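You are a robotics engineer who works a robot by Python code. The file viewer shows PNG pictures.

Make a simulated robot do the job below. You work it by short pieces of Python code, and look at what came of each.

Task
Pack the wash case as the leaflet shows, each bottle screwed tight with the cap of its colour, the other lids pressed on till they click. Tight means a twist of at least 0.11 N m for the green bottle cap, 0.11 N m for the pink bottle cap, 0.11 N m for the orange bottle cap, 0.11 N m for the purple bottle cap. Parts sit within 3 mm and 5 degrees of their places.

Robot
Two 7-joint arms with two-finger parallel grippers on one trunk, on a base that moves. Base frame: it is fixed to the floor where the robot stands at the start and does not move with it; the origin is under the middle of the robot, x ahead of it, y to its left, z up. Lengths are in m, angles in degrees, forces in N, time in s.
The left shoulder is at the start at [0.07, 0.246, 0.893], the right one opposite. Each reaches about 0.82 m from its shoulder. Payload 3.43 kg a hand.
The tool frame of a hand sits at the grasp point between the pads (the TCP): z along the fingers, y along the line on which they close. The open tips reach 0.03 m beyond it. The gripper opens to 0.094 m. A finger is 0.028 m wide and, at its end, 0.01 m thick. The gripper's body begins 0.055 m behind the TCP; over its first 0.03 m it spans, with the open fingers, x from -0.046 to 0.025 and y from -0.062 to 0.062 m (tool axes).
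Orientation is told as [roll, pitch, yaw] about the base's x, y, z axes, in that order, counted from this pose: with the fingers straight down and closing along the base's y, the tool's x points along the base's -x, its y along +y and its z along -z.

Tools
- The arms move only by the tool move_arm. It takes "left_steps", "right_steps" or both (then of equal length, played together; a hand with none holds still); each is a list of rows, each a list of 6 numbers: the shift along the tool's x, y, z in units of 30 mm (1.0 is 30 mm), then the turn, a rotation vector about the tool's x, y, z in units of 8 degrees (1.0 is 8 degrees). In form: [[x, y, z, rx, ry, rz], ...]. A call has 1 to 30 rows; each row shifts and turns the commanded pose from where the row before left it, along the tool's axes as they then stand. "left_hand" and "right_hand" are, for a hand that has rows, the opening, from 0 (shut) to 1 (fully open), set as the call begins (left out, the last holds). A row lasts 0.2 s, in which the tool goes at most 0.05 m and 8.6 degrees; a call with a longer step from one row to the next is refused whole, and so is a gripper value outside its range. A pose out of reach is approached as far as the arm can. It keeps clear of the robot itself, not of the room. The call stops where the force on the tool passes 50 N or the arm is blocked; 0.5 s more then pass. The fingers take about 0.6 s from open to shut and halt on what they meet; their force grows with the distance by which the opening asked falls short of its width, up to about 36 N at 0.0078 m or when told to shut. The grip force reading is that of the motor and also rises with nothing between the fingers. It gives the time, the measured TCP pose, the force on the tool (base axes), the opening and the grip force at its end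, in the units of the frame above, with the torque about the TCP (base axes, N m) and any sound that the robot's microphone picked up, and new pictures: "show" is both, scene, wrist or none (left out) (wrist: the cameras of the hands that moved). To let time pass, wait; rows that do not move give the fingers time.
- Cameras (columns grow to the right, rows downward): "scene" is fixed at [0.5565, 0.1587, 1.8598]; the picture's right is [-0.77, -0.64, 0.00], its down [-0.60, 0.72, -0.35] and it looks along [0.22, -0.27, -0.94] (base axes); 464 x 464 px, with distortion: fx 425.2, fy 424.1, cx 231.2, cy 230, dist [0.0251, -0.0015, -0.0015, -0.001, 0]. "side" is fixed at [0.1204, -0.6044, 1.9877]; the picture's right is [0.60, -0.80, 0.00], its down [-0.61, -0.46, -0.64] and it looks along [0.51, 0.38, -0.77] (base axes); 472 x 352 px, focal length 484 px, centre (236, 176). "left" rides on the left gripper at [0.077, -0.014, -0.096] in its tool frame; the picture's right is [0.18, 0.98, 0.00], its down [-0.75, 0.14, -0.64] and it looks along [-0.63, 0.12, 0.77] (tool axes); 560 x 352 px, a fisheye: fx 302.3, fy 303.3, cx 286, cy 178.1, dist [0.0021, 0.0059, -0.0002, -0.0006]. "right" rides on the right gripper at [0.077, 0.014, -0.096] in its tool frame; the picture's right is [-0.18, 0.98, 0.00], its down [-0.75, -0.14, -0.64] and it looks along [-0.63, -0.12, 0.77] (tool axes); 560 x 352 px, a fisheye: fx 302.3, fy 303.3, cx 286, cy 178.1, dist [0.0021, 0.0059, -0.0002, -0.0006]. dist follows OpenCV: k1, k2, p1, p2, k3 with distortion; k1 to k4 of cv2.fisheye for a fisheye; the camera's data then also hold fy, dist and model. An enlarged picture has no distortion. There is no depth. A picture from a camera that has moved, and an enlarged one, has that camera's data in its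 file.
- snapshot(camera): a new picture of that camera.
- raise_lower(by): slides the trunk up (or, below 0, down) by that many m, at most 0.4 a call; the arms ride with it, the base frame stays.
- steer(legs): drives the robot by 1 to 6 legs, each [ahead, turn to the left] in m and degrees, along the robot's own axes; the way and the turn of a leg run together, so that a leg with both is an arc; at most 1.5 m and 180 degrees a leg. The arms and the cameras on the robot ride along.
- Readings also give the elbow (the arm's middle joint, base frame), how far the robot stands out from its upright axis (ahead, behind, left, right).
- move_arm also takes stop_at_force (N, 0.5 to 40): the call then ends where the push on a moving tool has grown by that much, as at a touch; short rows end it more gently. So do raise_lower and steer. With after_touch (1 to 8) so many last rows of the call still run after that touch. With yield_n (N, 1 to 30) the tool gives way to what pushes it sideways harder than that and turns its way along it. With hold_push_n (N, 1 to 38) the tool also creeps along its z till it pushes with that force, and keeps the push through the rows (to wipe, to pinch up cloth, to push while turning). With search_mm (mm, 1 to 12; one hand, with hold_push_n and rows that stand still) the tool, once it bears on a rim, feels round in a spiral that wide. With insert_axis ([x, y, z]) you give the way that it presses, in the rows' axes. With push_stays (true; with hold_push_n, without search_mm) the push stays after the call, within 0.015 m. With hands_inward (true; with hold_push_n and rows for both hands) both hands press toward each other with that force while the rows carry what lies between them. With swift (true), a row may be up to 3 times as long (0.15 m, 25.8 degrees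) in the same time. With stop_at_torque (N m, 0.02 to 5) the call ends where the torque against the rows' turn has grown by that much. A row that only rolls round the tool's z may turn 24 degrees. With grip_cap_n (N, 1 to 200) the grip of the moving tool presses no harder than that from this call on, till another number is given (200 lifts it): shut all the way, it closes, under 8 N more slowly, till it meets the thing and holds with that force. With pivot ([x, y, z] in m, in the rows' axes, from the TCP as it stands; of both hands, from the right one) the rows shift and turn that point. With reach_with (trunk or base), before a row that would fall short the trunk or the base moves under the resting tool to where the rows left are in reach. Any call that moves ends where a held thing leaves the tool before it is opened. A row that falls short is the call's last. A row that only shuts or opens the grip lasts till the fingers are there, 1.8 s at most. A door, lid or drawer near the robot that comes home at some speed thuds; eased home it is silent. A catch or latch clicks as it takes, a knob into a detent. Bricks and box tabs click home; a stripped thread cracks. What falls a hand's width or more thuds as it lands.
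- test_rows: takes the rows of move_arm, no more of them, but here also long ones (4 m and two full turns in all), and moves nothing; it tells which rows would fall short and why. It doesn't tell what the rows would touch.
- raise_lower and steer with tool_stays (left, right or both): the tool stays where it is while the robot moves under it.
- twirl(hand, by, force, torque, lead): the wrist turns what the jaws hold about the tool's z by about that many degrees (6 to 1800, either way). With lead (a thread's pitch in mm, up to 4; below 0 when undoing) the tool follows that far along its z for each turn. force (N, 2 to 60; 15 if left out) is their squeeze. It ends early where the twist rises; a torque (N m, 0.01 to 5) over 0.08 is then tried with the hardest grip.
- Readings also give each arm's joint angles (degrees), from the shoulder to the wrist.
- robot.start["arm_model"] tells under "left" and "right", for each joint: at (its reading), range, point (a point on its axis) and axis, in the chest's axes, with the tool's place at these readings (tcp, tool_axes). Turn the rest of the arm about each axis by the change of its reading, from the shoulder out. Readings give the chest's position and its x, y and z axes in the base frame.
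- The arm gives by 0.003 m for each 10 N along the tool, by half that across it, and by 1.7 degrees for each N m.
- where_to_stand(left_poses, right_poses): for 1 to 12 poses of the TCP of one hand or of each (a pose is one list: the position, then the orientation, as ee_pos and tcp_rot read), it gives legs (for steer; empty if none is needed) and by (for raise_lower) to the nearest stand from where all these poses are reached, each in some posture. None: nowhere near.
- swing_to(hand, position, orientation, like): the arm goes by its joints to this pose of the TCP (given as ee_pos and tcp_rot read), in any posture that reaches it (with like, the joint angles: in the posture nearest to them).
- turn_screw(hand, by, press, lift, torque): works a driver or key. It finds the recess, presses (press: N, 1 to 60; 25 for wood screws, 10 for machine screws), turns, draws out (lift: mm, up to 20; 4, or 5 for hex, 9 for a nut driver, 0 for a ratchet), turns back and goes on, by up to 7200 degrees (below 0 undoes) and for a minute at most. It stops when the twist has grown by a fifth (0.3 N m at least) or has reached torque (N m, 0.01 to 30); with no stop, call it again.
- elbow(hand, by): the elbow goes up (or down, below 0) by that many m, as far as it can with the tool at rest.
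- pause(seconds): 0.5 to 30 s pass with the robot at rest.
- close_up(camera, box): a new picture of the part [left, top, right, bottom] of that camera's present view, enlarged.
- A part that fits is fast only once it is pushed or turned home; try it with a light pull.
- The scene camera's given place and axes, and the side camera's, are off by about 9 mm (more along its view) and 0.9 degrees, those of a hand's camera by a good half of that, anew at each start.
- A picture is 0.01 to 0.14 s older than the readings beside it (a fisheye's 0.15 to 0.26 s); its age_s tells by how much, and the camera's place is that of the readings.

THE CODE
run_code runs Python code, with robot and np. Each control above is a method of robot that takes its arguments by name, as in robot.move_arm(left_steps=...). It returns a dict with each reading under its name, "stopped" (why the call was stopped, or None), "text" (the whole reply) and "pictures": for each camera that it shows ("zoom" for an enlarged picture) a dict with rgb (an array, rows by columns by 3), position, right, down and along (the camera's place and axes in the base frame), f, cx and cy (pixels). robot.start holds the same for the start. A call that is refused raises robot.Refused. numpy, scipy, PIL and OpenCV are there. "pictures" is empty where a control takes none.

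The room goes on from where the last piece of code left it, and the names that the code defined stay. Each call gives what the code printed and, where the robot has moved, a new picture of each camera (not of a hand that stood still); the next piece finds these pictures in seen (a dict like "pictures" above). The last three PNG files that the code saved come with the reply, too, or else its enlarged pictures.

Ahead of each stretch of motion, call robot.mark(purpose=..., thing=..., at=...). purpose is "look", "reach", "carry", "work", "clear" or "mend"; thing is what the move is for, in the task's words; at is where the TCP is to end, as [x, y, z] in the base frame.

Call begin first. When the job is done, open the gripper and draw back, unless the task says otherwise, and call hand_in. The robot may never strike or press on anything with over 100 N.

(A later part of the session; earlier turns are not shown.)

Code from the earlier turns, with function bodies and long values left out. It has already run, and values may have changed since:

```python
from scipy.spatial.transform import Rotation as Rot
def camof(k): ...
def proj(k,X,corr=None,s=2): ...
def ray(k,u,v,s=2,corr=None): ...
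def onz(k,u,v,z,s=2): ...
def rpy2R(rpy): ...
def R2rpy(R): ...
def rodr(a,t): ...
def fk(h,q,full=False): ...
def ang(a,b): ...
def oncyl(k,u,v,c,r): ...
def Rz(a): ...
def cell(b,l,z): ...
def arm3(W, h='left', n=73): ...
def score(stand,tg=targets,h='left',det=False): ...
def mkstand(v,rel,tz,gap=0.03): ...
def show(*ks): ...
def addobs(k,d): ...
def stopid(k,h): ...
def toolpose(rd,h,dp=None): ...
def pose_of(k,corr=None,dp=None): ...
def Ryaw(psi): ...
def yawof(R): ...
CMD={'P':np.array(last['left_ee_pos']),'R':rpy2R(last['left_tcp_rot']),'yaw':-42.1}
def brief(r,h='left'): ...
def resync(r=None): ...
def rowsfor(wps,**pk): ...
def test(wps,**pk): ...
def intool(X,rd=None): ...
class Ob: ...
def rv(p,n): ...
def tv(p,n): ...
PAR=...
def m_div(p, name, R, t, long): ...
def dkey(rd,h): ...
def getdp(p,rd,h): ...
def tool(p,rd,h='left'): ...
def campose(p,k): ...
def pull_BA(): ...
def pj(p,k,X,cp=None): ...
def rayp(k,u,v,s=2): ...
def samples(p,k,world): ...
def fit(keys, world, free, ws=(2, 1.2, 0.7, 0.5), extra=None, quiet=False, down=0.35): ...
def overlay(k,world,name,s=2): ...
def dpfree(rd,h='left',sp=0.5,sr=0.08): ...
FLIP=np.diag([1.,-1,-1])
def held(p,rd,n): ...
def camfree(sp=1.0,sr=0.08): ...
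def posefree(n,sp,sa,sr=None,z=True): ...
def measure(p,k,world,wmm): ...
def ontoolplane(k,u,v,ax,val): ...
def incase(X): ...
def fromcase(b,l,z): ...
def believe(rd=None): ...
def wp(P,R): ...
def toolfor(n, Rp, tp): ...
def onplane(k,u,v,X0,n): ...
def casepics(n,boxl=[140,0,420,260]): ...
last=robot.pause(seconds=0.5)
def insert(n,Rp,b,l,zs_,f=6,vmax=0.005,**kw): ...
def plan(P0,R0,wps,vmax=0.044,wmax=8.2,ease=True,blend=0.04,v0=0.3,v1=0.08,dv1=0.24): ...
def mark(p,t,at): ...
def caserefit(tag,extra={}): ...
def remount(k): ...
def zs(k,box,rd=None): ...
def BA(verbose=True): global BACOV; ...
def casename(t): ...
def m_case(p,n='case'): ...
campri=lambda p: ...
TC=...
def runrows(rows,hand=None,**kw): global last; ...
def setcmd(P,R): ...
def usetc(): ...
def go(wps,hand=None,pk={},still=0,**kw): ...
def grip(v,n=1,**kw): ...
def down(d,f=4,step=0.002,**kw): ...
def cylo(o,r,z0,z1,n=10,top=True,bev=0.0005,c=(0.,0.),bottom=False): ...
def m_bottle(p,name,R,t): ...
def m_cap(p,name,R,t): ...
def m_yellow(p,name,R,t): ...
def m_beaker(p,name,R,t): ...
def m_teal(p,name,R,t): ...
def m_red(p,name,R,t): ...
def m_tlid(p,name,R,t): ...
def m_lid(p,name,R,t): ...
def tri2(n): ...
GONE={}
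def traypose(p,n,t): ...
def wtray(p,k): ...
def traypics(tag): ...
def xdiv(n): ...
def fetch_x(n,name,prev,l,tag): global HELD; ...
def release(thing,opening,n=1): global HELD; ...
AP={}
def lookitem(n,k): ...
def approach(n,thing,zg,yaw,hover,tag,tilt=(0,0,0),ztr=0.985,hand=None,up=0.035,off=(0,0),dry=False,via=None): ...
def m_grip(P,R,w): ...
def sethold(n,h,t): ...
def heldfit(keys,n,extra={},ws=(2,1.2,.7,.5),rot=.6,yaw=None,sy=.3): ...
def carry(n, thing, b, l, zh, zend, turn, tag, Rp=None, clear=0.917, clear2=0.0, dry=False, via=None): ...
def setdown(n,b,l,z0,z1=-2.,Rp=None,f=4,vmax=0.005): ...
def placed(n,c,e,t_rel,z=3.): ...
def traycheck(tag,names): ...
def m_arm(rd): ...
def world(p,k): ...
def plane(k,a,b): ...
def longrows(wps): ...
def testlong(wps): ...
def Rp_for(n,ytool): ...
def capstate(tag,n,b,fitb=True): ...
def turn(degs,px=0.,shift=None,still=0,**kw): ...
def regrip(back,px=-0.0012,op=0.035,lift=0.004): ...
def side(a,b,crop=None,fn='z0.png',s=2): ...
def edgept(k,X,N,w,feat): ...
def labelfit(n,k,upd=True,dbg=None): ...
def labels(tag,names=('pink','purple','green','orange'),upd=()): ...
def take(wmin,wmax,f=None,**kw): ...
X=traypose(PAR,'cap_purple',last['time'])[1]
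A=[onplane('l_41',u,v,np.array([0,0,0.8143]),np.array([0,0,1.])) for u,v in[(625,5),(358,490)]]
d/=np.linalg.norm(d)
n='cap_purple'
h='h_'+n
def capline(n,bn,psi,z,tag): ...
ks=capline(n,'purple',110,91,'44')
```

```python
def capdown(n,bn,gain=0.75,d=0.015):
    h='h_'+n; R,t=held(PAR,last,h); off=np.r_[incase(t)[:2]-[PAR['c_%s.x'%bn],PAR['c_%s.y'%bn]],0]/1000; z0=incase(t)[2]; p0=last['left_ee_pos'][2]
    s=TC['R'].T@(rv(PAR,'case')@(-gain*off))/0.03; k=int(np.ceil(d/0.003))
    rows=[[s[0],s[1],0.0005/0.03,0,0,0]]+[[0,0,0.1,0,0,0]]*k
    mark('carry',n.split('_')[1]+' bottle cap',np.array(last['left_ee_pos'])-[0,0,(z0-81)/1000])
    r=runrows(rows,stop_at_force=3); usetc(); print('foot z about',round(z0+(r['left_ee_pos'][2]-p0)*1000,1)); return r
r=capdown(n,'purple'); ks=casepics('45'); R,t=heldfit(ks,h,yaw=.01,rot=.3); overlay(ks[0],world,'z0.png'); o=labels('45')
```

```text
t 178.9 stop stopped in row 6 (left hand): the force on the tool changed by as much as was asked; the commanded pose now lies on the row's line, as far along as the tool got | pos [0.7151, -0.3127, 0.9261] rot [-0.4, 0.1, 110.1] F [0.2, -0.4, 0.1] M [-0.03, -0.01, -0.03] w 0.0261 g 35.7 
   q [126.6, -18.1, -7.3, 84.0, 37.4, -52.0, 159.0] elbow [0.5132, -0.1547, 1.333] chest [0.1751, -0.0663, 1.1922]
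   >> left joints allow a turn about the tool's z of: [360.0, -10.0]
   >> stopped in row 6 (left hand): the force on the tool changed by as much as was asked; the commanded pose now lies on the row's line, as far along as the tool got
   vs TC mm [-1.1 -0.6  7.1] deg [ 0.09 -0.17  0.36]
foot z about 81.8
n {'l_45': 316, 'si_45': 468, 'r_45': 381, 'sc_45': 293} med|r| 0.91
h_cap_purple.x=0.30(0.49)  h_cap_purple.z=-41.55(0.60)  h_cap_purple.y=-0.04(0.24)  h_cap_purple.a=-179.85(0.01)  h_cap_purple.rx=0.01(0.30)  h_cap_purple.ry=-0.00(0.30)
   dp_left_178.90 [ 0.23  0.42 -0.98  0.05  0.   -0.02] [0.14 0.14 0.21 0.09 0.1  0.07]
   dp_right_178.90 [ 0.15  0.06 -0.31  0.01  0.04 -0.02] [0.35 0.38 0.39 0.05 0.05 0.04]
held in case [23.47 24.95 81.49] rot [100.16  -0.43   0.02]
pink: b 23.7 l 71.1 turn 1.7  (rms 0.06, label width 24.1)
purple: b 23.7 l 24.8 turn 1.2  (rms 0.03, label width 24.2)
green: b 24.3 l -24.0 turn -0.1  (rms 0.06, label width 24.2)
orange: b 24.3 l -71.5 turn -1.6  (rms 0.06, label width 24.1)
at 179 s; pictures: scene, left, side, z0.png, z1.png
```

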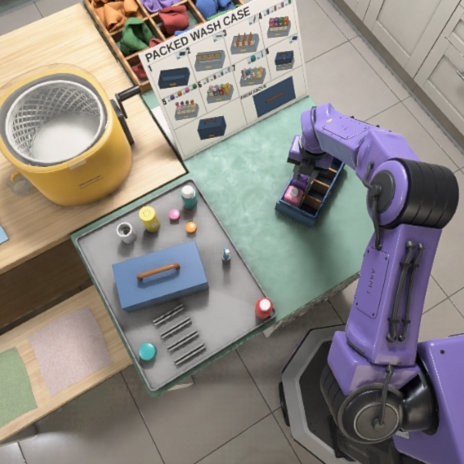

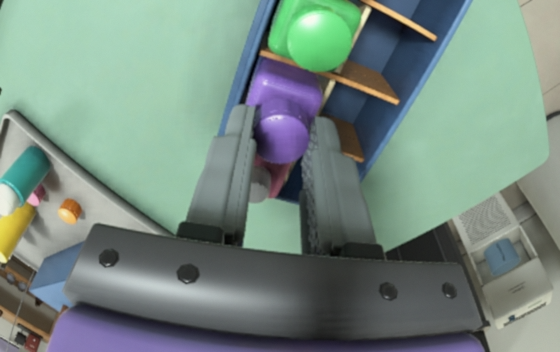

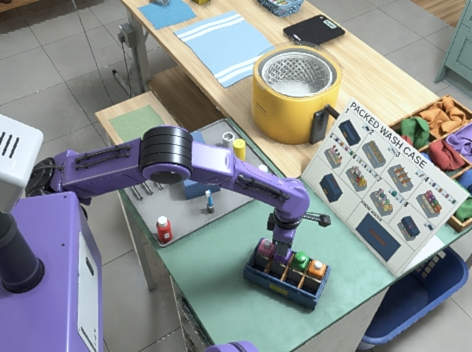

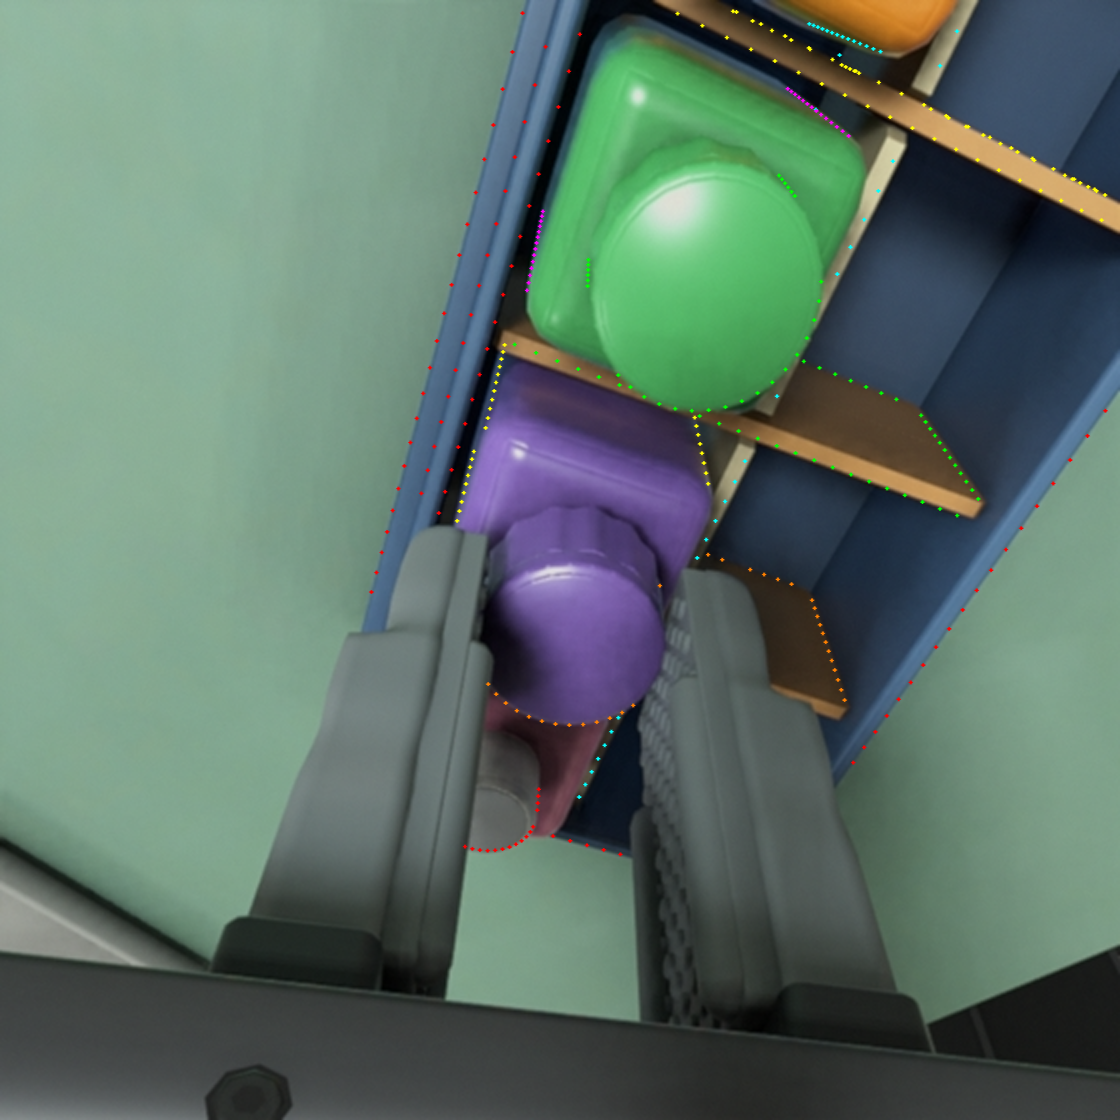

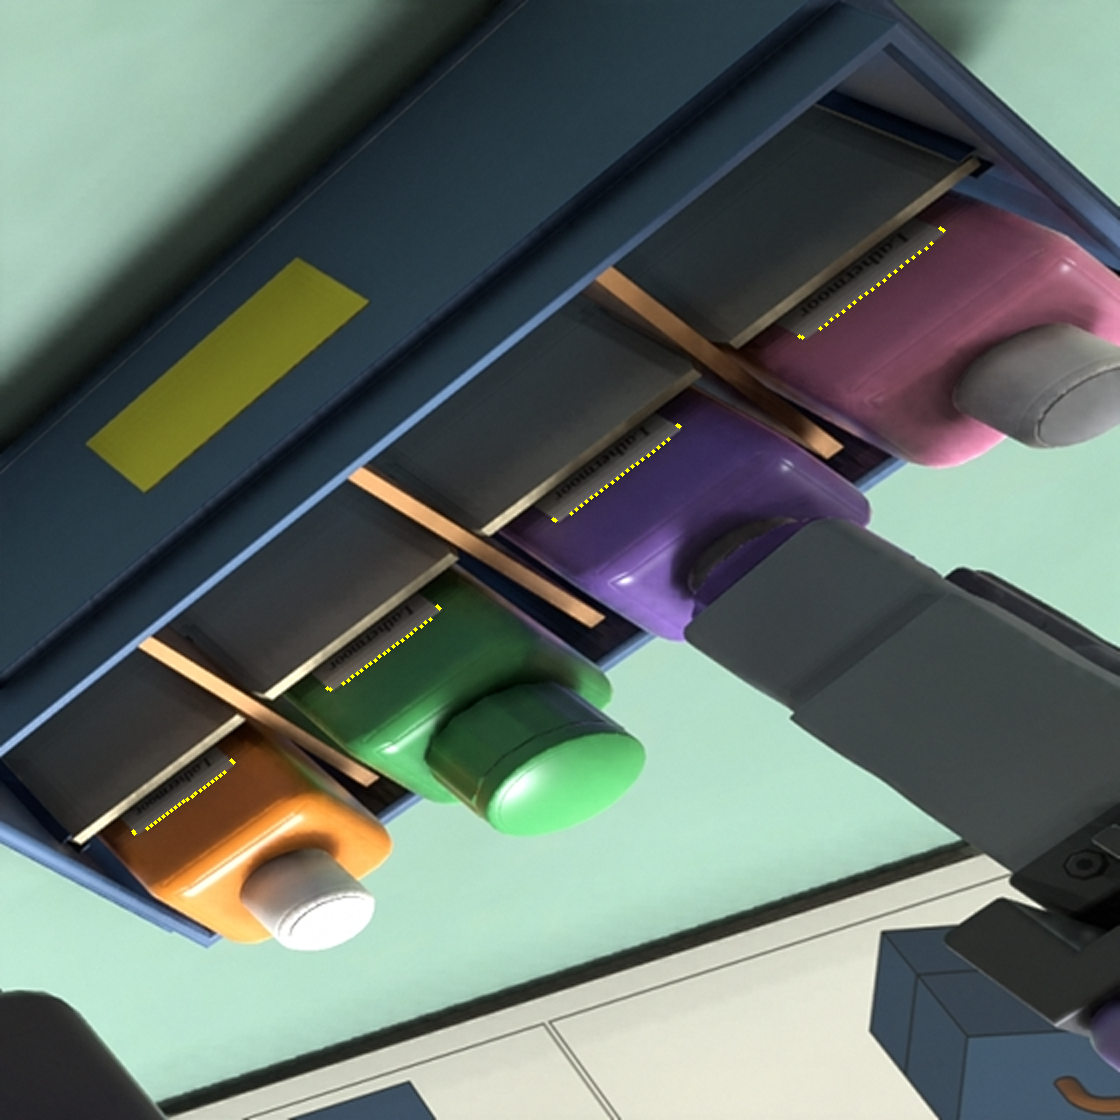

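```python
degs=[8,14]+[17]*14+[12]*9+[10,6]
print(sum(degs),robot.test_rows(left_steps=[[0,0,0,0,0,d/8] for d in degs])['text'])
```

```text
384 every row is in reach
at 179 s; pictures: scene, side
```

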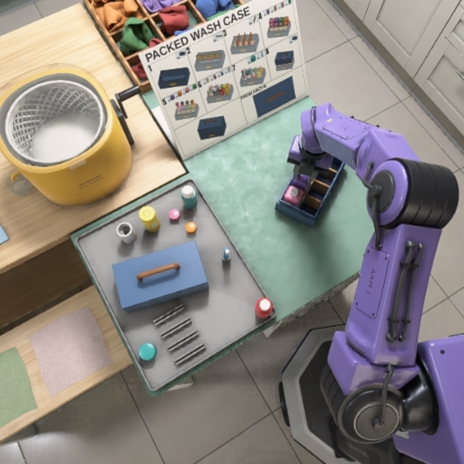

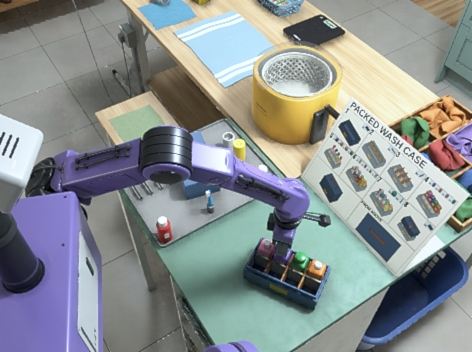

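```python
mark('work','purple bottle cap',CMD['P'])
r=turn(degs,px=0.0003,hold_push_n=5,stop_at_torque=0.14)
ks=casepics('46'); R,t=heldfit(ks,h,yaw=.01,rot=.3); overlay(ks[0],world,'z0.png'); PAR['c_purple.a']=-190; o=labels('46',upd=('purple',))
```

```text
t 184.9 stop None | pos [0.7148, -0.313, 0.9229] rot [-0.4, 0.2, 86.1] F [3.6, 0.3, 4.5] M [0.05, -0.04, 0.02] w 0.0261 g 36.1 
   q [105.4, 31.3, 54.5, 84.0, -51.4, -76.6, -165.2] elbow [0.6699, -0.0044, 1.2456] chest [0.1751, -0.0659, 1.1923]
   >> left joints allow a turn about the tool's z of: [10.0, -360.0]
   vs TC mm [-0.3 -0.3 -3.2] deg [-0.2  -0.12  0.31]
   turned 384.0 yaw now -274.2
n {'l_46': 242, 'si_46': 452, 'r_46': 386, 'sc_46': 191} med|r| 0.89
h_cap_purple.x=0.12(0.29)  h_cap_purple.z=-41.75(0.43)  h_cap_purple.y=-0.06(0.23)  h_cap_purple.a=-179.85(0.01)  h_cap_purple.rx=0.02(0.30)  h_cap_purple.ry=-0.01(0.30)
   dp_left_184.90 [ 1.07  0.85 -0.51  0.   -0.04  0.07] [0.17 0.16 0.25 0.09 0.1  0.09]
   dp_right_184.90 [ 0.21 -0.01 -0.3   0.    0.03 -0.04] [0.35 0.38 0.39 0.05 0.05 0.04]
held in case [23.9  24.96 78.56] rot [76.25 -0.39 -0.31]
pink: b 23.7 l 71.1 turn 1.8  (rms 0.07, label width 24.0)
purple: b 23.6 l 24.9 turn -16.1  (rms 0.06, label width 24.2)
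green: b 24.3 l -24.1 turn -0.2  (rms 0.04, label width 24.2)
orange: b 24.2 l -71.6 turn -1.6  (rms 0.07, label width 24.0)
at 185 s; pictures: scene, left, side, z0.png, z1.png
```

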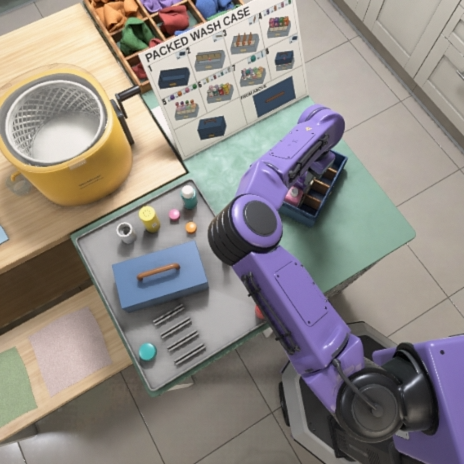

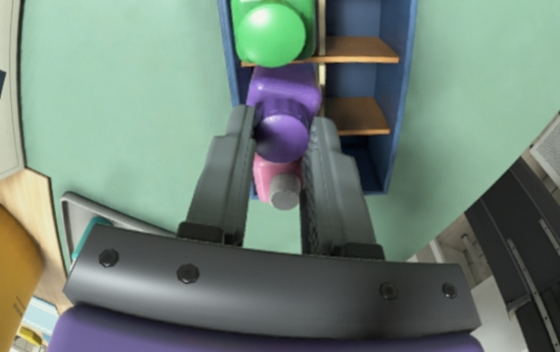

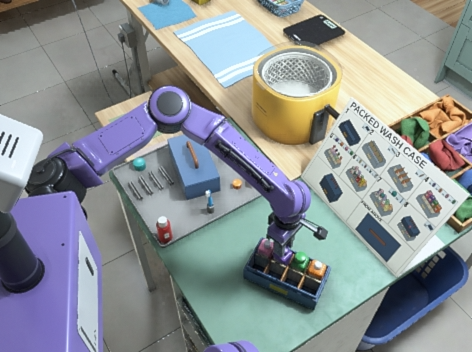

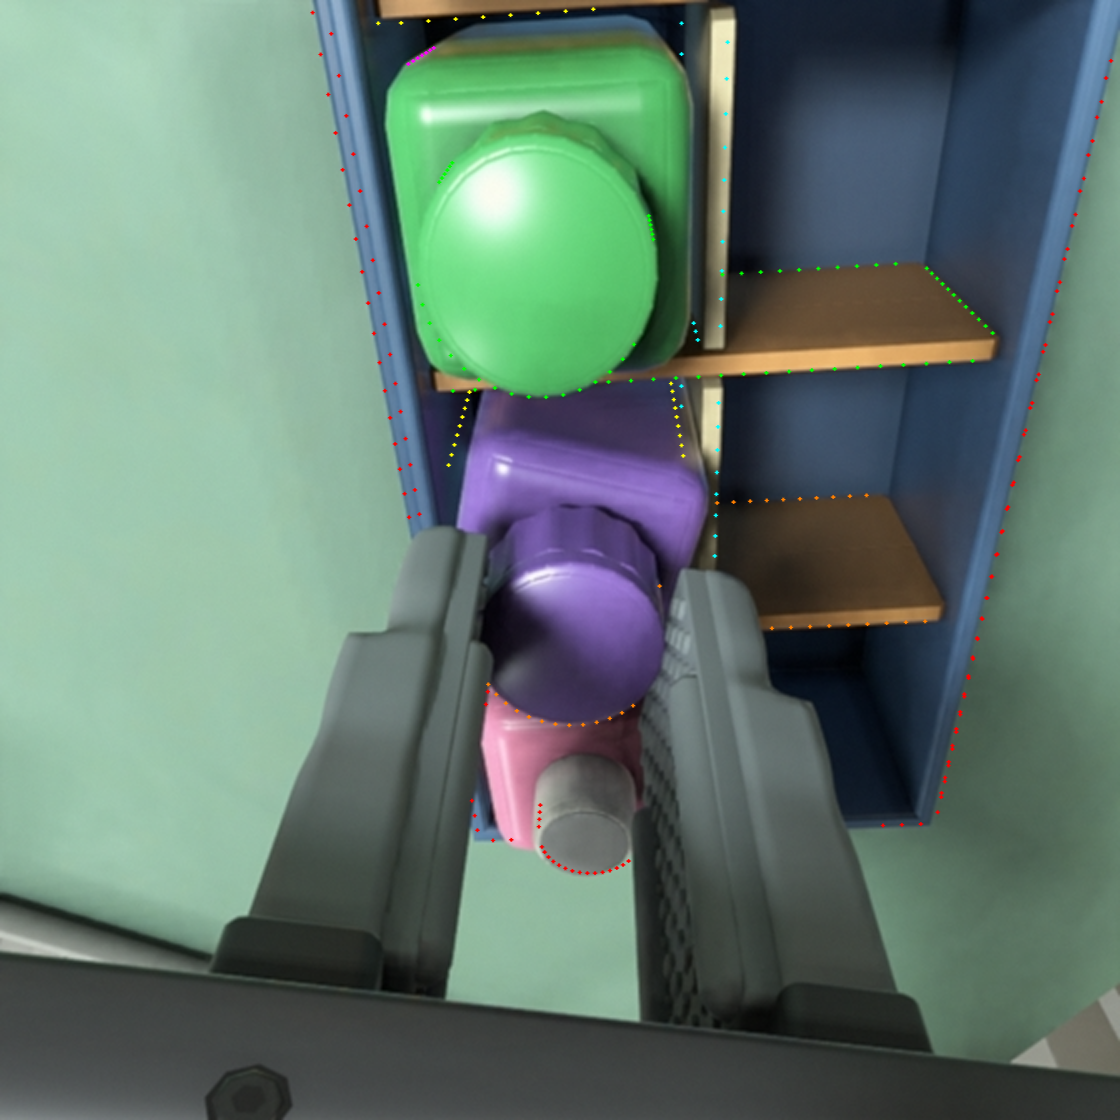

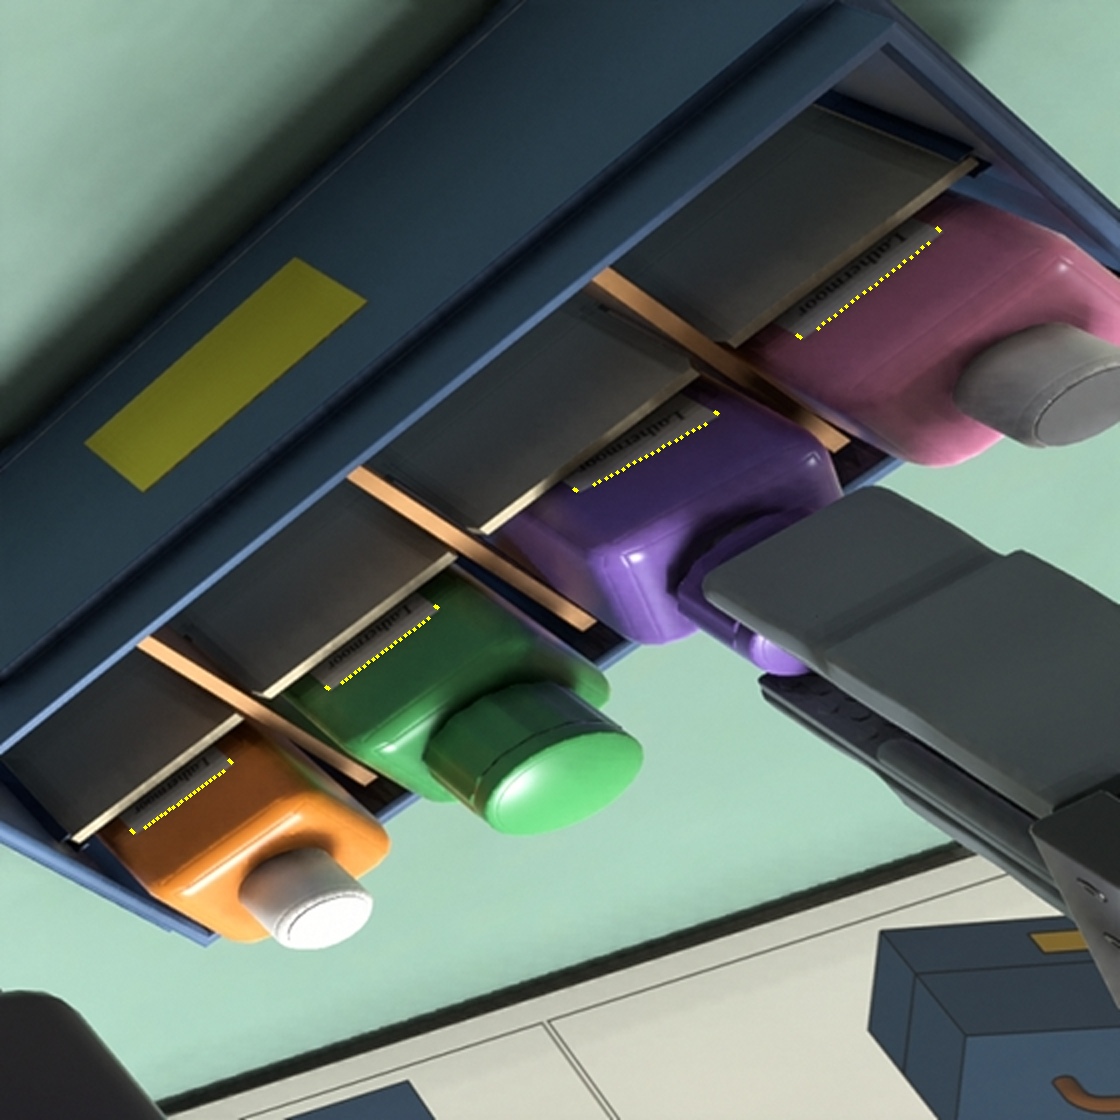

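```python
def regrip2(n,back,up,dn,tag,px=0.,op=0.038):
    h='h_'+n; usetc(); k=int(np.ceil((back-24)/23.9)); u=1/0.03
    rows=[[0,0,-0.003*u,0,0,0],[0,0,-up*u,0,0,-1]]+[[0,0,0,0,0,-(back-24)/k/8]]*k+[[0,0,dn*0.6*u,0,0,-1],[0,0,dn*0.4*u,0,0,-1],[0.]*6]; yc=CMD['yaw']; z0=last['left_ee_pos'][2]
    print(robot.test_rows(left_steps=rows)['text'])
    r=runrows(rows,hand=op/0.094,**({'pivot':[px,0.,0.]} if abs(px)>0.0007 else {})); CMD['yaw']=yc+back; TC['P']=np.array(r['left_ee_pos']); usetc()
    ks=casepics(tag); bn=n[4:]; P,R=tool(PAR,r); loc=(R@FLIP).T@(fromcase(PAR['c_%s.x'%bn],PAR['c_%s.y'%bn],0)-P)*1000
    fit(ks,world,{h+'.x':(loc[0],1.5),h+'.y':(loc[1],1.5),h+'.z':(PAR[h+'.z']-(r['left_ee_pos'][2]-z0)*1000,1.),**dpfree(r,'left',.8,.12),**dpfree(r,'right')},ws=(3,2,1.2,.7,.5))
    R,t=held(PAR,r,h); print('cap',incase(t).round(2),'tool',incase(tool(PAR,r)[0]).round(2)); return ks
PAR[h+'.x']=0.2
ks=regrip2(n,386,0.007,0.012,'47'); overlay(ks[0],world,'z0.png'); o=labels('47',upd=('purple',))
```

```text
every row is in reach
t 189.7 stop None | pos [0.7143, -0.3122, 0.9182] rot [0.0, 0.0, 112.1] F [-0.3, 0.2, -0.1] M [0.0, -0.02, 0.0] w 0.038 g 0.1 
   q [125.5, -17.9, -7.3, 83.5, 37.3, -51.4, 160.7] elbow [0.5162, -0.1577, 1.3269] chest [0.175, -0.0663, 1.1925]
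   >> left joints allow a turn about the tool's z of: [360.0, -10.0]
   vs TC mm [-0.5  0.8 -2.7] deg [0.06 0.28 0.26]
n {'l_47': 294, 'si_47': 463, 'r_47': 390, 'sc_47': 265} med|r| 0.85
h_cap_purple.x=0.40(0.24)  h_cap_purple.y=1.32(0.13)  h_cap_purple.z=-37.05(0.36)
   dp_left_189.70 [ 0.38 -0.71 -0.34 -0.    0.03 -0.02] [0.13 0.11 0.17 0.09 0.09 0.08]
   dp_right_189.70 [ 0.2   0.01 -0.31  0.    0.04 -0.03] [0.35 0.39 0.39 0.05 0.05 0.04]
cap [23.75 24.61 78.73] tool [ 22.4   24.73 115.78]
pink: b 23.6 l 71.0 turn 1.5  (rms 0.05, label width 24.1)
purple: b 23.8 l 24.9 turn -15.9  (rms 0.07, label width 24.1)
green: b 24.2 l -24.0 turn -0.1  (rms 0.08, label width 24.3)
orange: b 24.1 l -71.6 turn -1.6  (rms 0.06, label width 24.1)
at 190 s; pictures: scene, left, side, z0.png, z1.png
```

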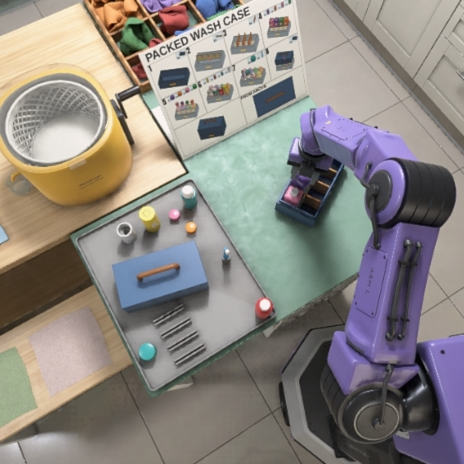

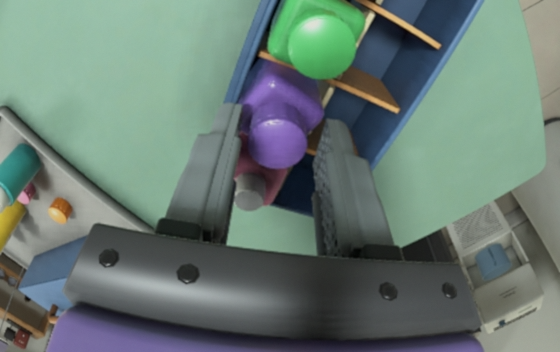

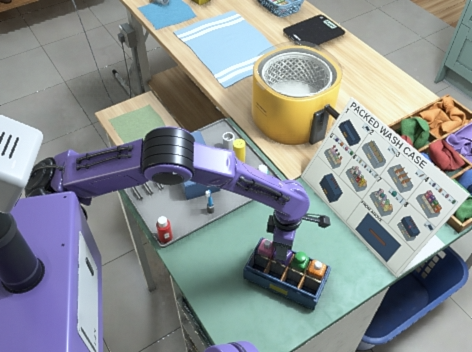

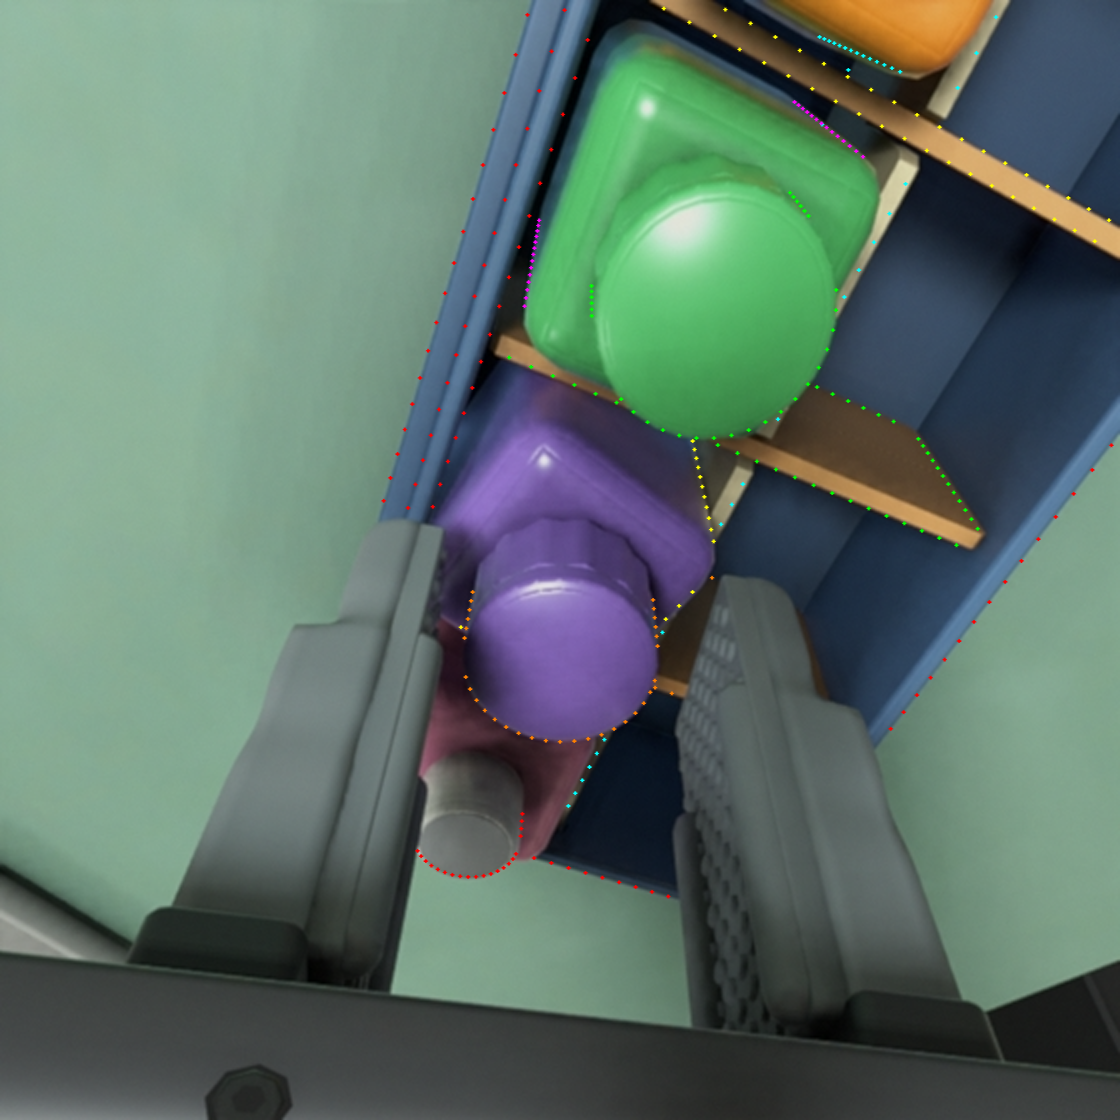

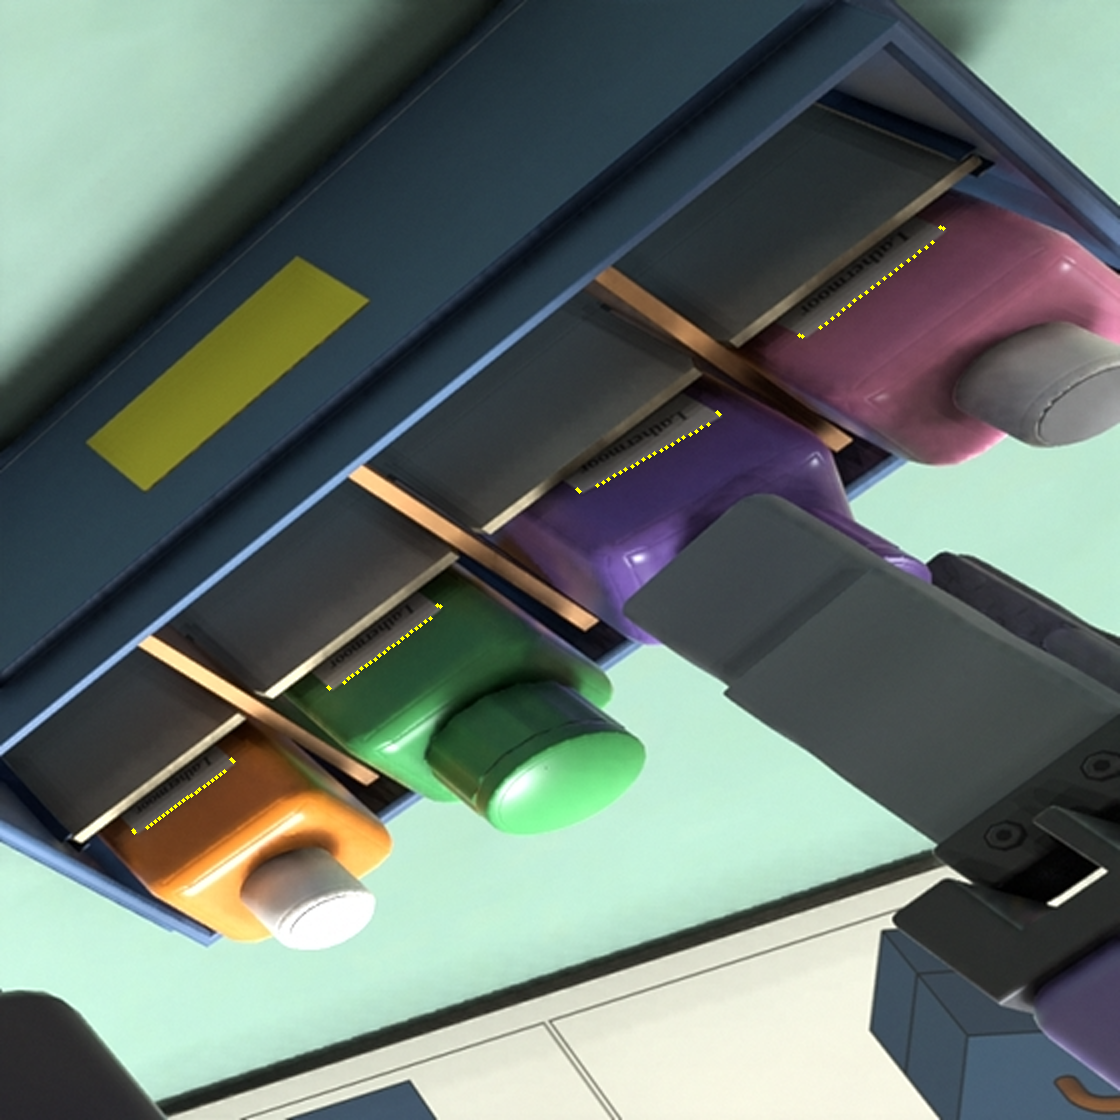

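```python
def gripcentre(h,dz=0.):
    P,R=tool(PAR,last); d=R@FLIP@np.array([PAR[h+'.x'],PAR[h+'.y'],0])/1000-[0,0,dz]; s=TC['R'].T@d/0.03
    r=runrows([[*s,0,0,0],[0.]*6],hand=0.); PAR[h+'.x']=PAR[h+'.y']=0.; PAR[h+'.z']+=dz*1000; usetc(); return r
r=gripcentre(h,0.0015)
degs=[8,14]+[18]*15+[12]+[7]*12
r=turn(degs,hold_push_n=6,stop_at_torque=0.15)
ks=casepics('48'); R,t=heldfit(ks,h,yaw=.01,rot=.3); overlay(ks[0],world,'z0.png'); o=labels('48',upd=('purple',))
```

```text
t 190.2 stop None | pos [0.7153, -0.3115, 0.9177] rot [0.3, 0.1, 112.0] F [-1.2, -0.1, 2.7] M [-0.03, 0.25, 0.01] w 0.0266 g 35.4 
   q [125.2, -17.5, -7.3, 83.1, 37.3, -51.7, 160.6] elbow [0.5141, -0.1581, 1.3282] chest [0.1744, -0.0662, 1.1925]
   >> left joints allow a turn about the tool's z of: [360.0, -10.0]
   vs TC mm [-0.4  0.6  1. ] deg [-0.15  0.48  0.12]
t 195.8 stop stopped in row 25 (left hand): the torque grew by the amount asked; the commanded pose is now the measured one | pos [0.7151, -0.3128, 0.9158] rot [0.0, -0.1, 127.5] F [-0.5, -0.4, 1.2] M [-0.01, 0.05, -0.02] w 0.0266 g 35.7 
   q [108.2, 28.2, 48.4, 82.9, -47.2, -72.0, -127.6] elbow [0.6633, -0.0175, 1.2583] chest [0.1752, -0.0663, 1.1924]
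   >> left joints allow a turn about the tool's z of: [50.0, -330.0]
   >> stopped in row 25 (left hand): the torque grew by the amount asked; the commanded pose is now the measured one
   vs TC mm [-0.4 -0.9 -1.2] deg [0.15 0.23 8.6 ]
   turned 344.5 yaw now -232.5
n {'l_48': 141, 'si_48': 466, 'r_48': 387, 'sc_48': 179} med|r| 0.9
h_cap_purple.x=1.23(0.32)  h_cap_purple.z=-36.26(0.40)  h_cap_purple.y=0.04(0.22)  h_cap_purple.a=-179.85(0.01)  h_cap_purple.rx=0.01(0.30)  h_cap_purple.ry=0.01(0.30)
   dp_left_195.80 [-1.03  0.16 -0.   -0.01  0.01 -0.01] [0.19 0.13 0.34 0.09 0.11 0.11]
   dp_right_195.80 [-0.26  0.51  0.27  0.09 -0.01  0.08] [0.35 0.38 0.39 0.05 0.05 0.04]
held in case [22.41 24.08 77.46] rot [117.57   0.05   0.09]
pink: b 23.9 l 71.0 turn 1.6  (rms 0.07, label width 24.0)
purple: b 24.0 l 25.0 turn -17.2  (rms 0.09, label width 24.3)
green: b 24.3 l -24.0 turn -0.2  (rms 0.08, label width 24.2)
orange: b 24.2 l -71.3 turn -1.2  (rms 0.03, label width 24.0)
at 196 s; pictures: scene, left, side, z0.png, z1.png
```

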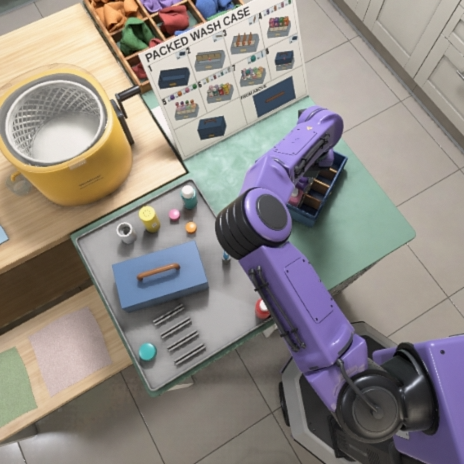

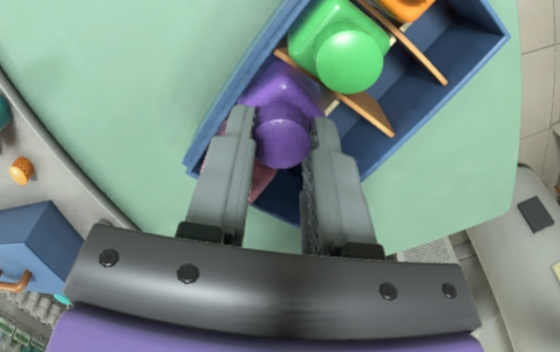

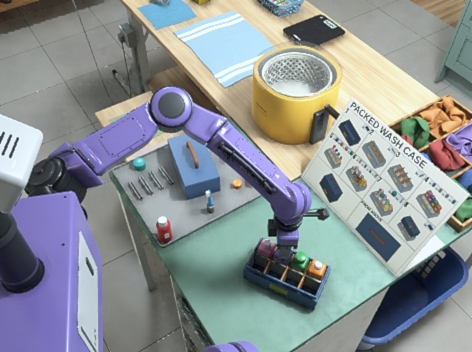

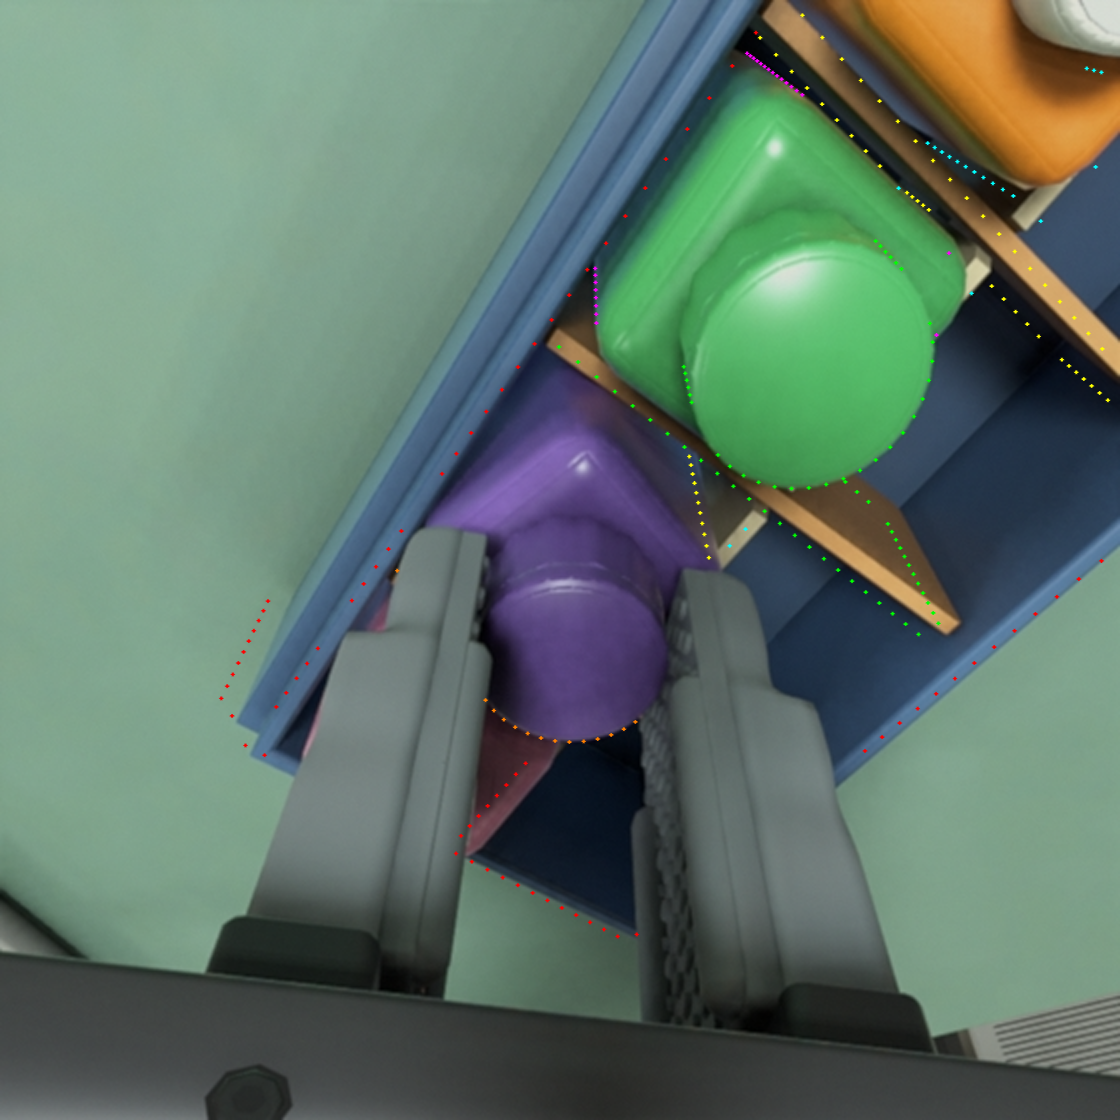

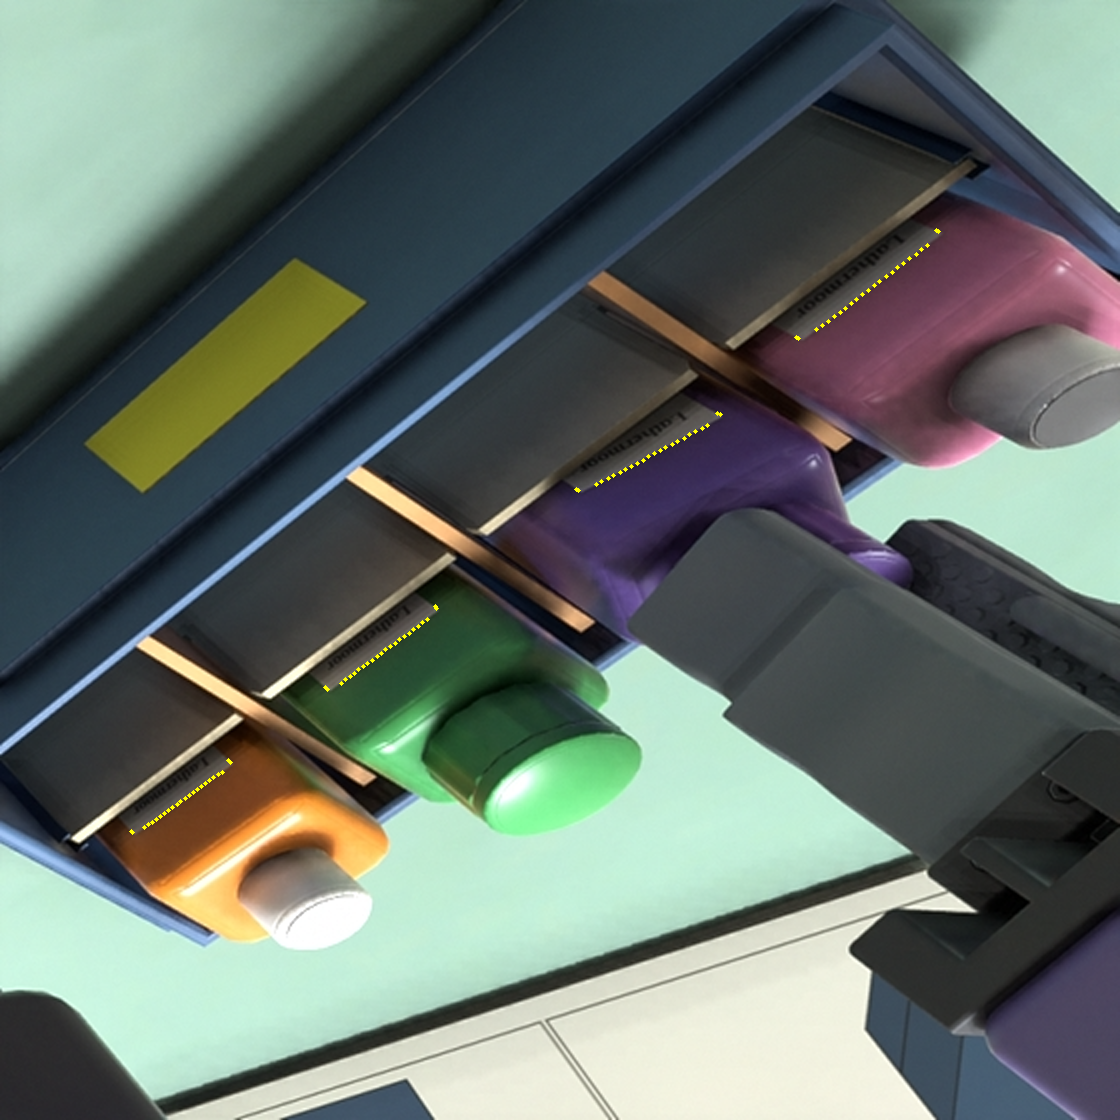

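```python
ks=casepics('48b'); R,t=heldfit(ks,h,yaw=.01,rot=.3)
r=turn([2,1.5,1.2]+[1.]*7,px=PAR[h+'.x']/1000,hold_push_n=5,stop_at_torque=0.15)
ks=casepics('49'); ks=casepics('49'); R,t=heldfit(ks,h,yaw=.01,rot=.3); o=labels('49',upd=('purple',)); side('l_48b','l_49',(180,170,380,410),'z0.png',3)
```

```text
n {'l_48b': 142, 'si_48b': 464, 'r_48b': 377, 'sc_48b': 179} med|r| 0.86
h_cap_purple.x=1.19(0.31)  h_cap_purple.z=-36.42(0.39)  h_cap_purple.y=0.05(0.21)  h_cap_purple.a=-179.85(0.01)  h_cap_purple.rx=-0.00(0.30)  h_cap_purple.ry=0.00(0.30)
   dp_left_195.80 [-0.99  0.18  0.08 -0.01  0.01 -0.01] [0.19 0.13 0.33 0.09 0.11 0.11]
   dp_right_195.80 [-0.25  0.5   0.26  0.09 -0.01  0.08] [0.35 0.38 0.39 0.05 0.05 0.04]
held in case [22.44 24.13 77.38] rot [117.57   0.06   0.08]
t 197.2 stop stopped in row 4 (left hand): the torque grew by the amount asked; the commanded pose is now the measured one | pos [0.7149, -0.3124, 0.9157] rot [0.4, 0.1, 123.6] F [-2.0, 1.4, 0.7] M [0.07, -0.01, 0.06] w 0.0266 g 36.0 
   q [107.8, 28.6, 48.9, 83.1, -47.8, -72.0, -131.3] elbow [0.6632, -0.0192, 1.2557] chest [0.1748, -0.066, 1.1924]
   >> left joints allow a turn about the tool's z of: [50.0, -330.0]
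   >> stopped in row 4 (left hand): the torque grew by the amount asked; the commanded pose is now the measured one
   vs TC mm [-0.2  0.4 -0.1] deg [-0.38  0.22  1.8 ]
   turned 3.9 yaw now -236.4
n {'l_49': 219, 'si_49': 457, 'r_49': 376, 'sc_49': 182} med|r| 0.84
h_cap_purple.x=1.27(0.28)  h_cap_purple.z=-36.34(0.36)  h_cap_purple.y=0.06(0.21)  h_cap_purple.a=-179.85(0.01)  h_cap_purple.rx=-0.01(0.30)  h_cap_purple.ry=-0.00(0.30)
   dp_left_197.20 [ 0.68  0.06 -1.16 -0.   -0.06  0.06] [0.14 0.11 0.19 0.08 0.1  0.08]
   dp_right_197.20 [-0.08  0.31  0.05  0.06  0.    0.05] [0.35 0.38 0.39 0.05 0.05 0.04]
held in case [23.78 23.83 76.12] rot [113.74   0.28  -0.27]
pink: b 23.8 l 71.1 turn 1.6  (rms 0.06, label width 24.1)
purple: b 23.8 l 24.2 turn -17.1  (rms 0.09, label width 24.2)
green: b 24.3 l -24.0 turn -0.1  (rms 0.06, label width 24.2)
orange: b 24.3 l -71.4 turn -1.4  (rms 0.04, label width 24.1)
at 197 s; pictures: scene, left, side, z1.png, z0.png
```

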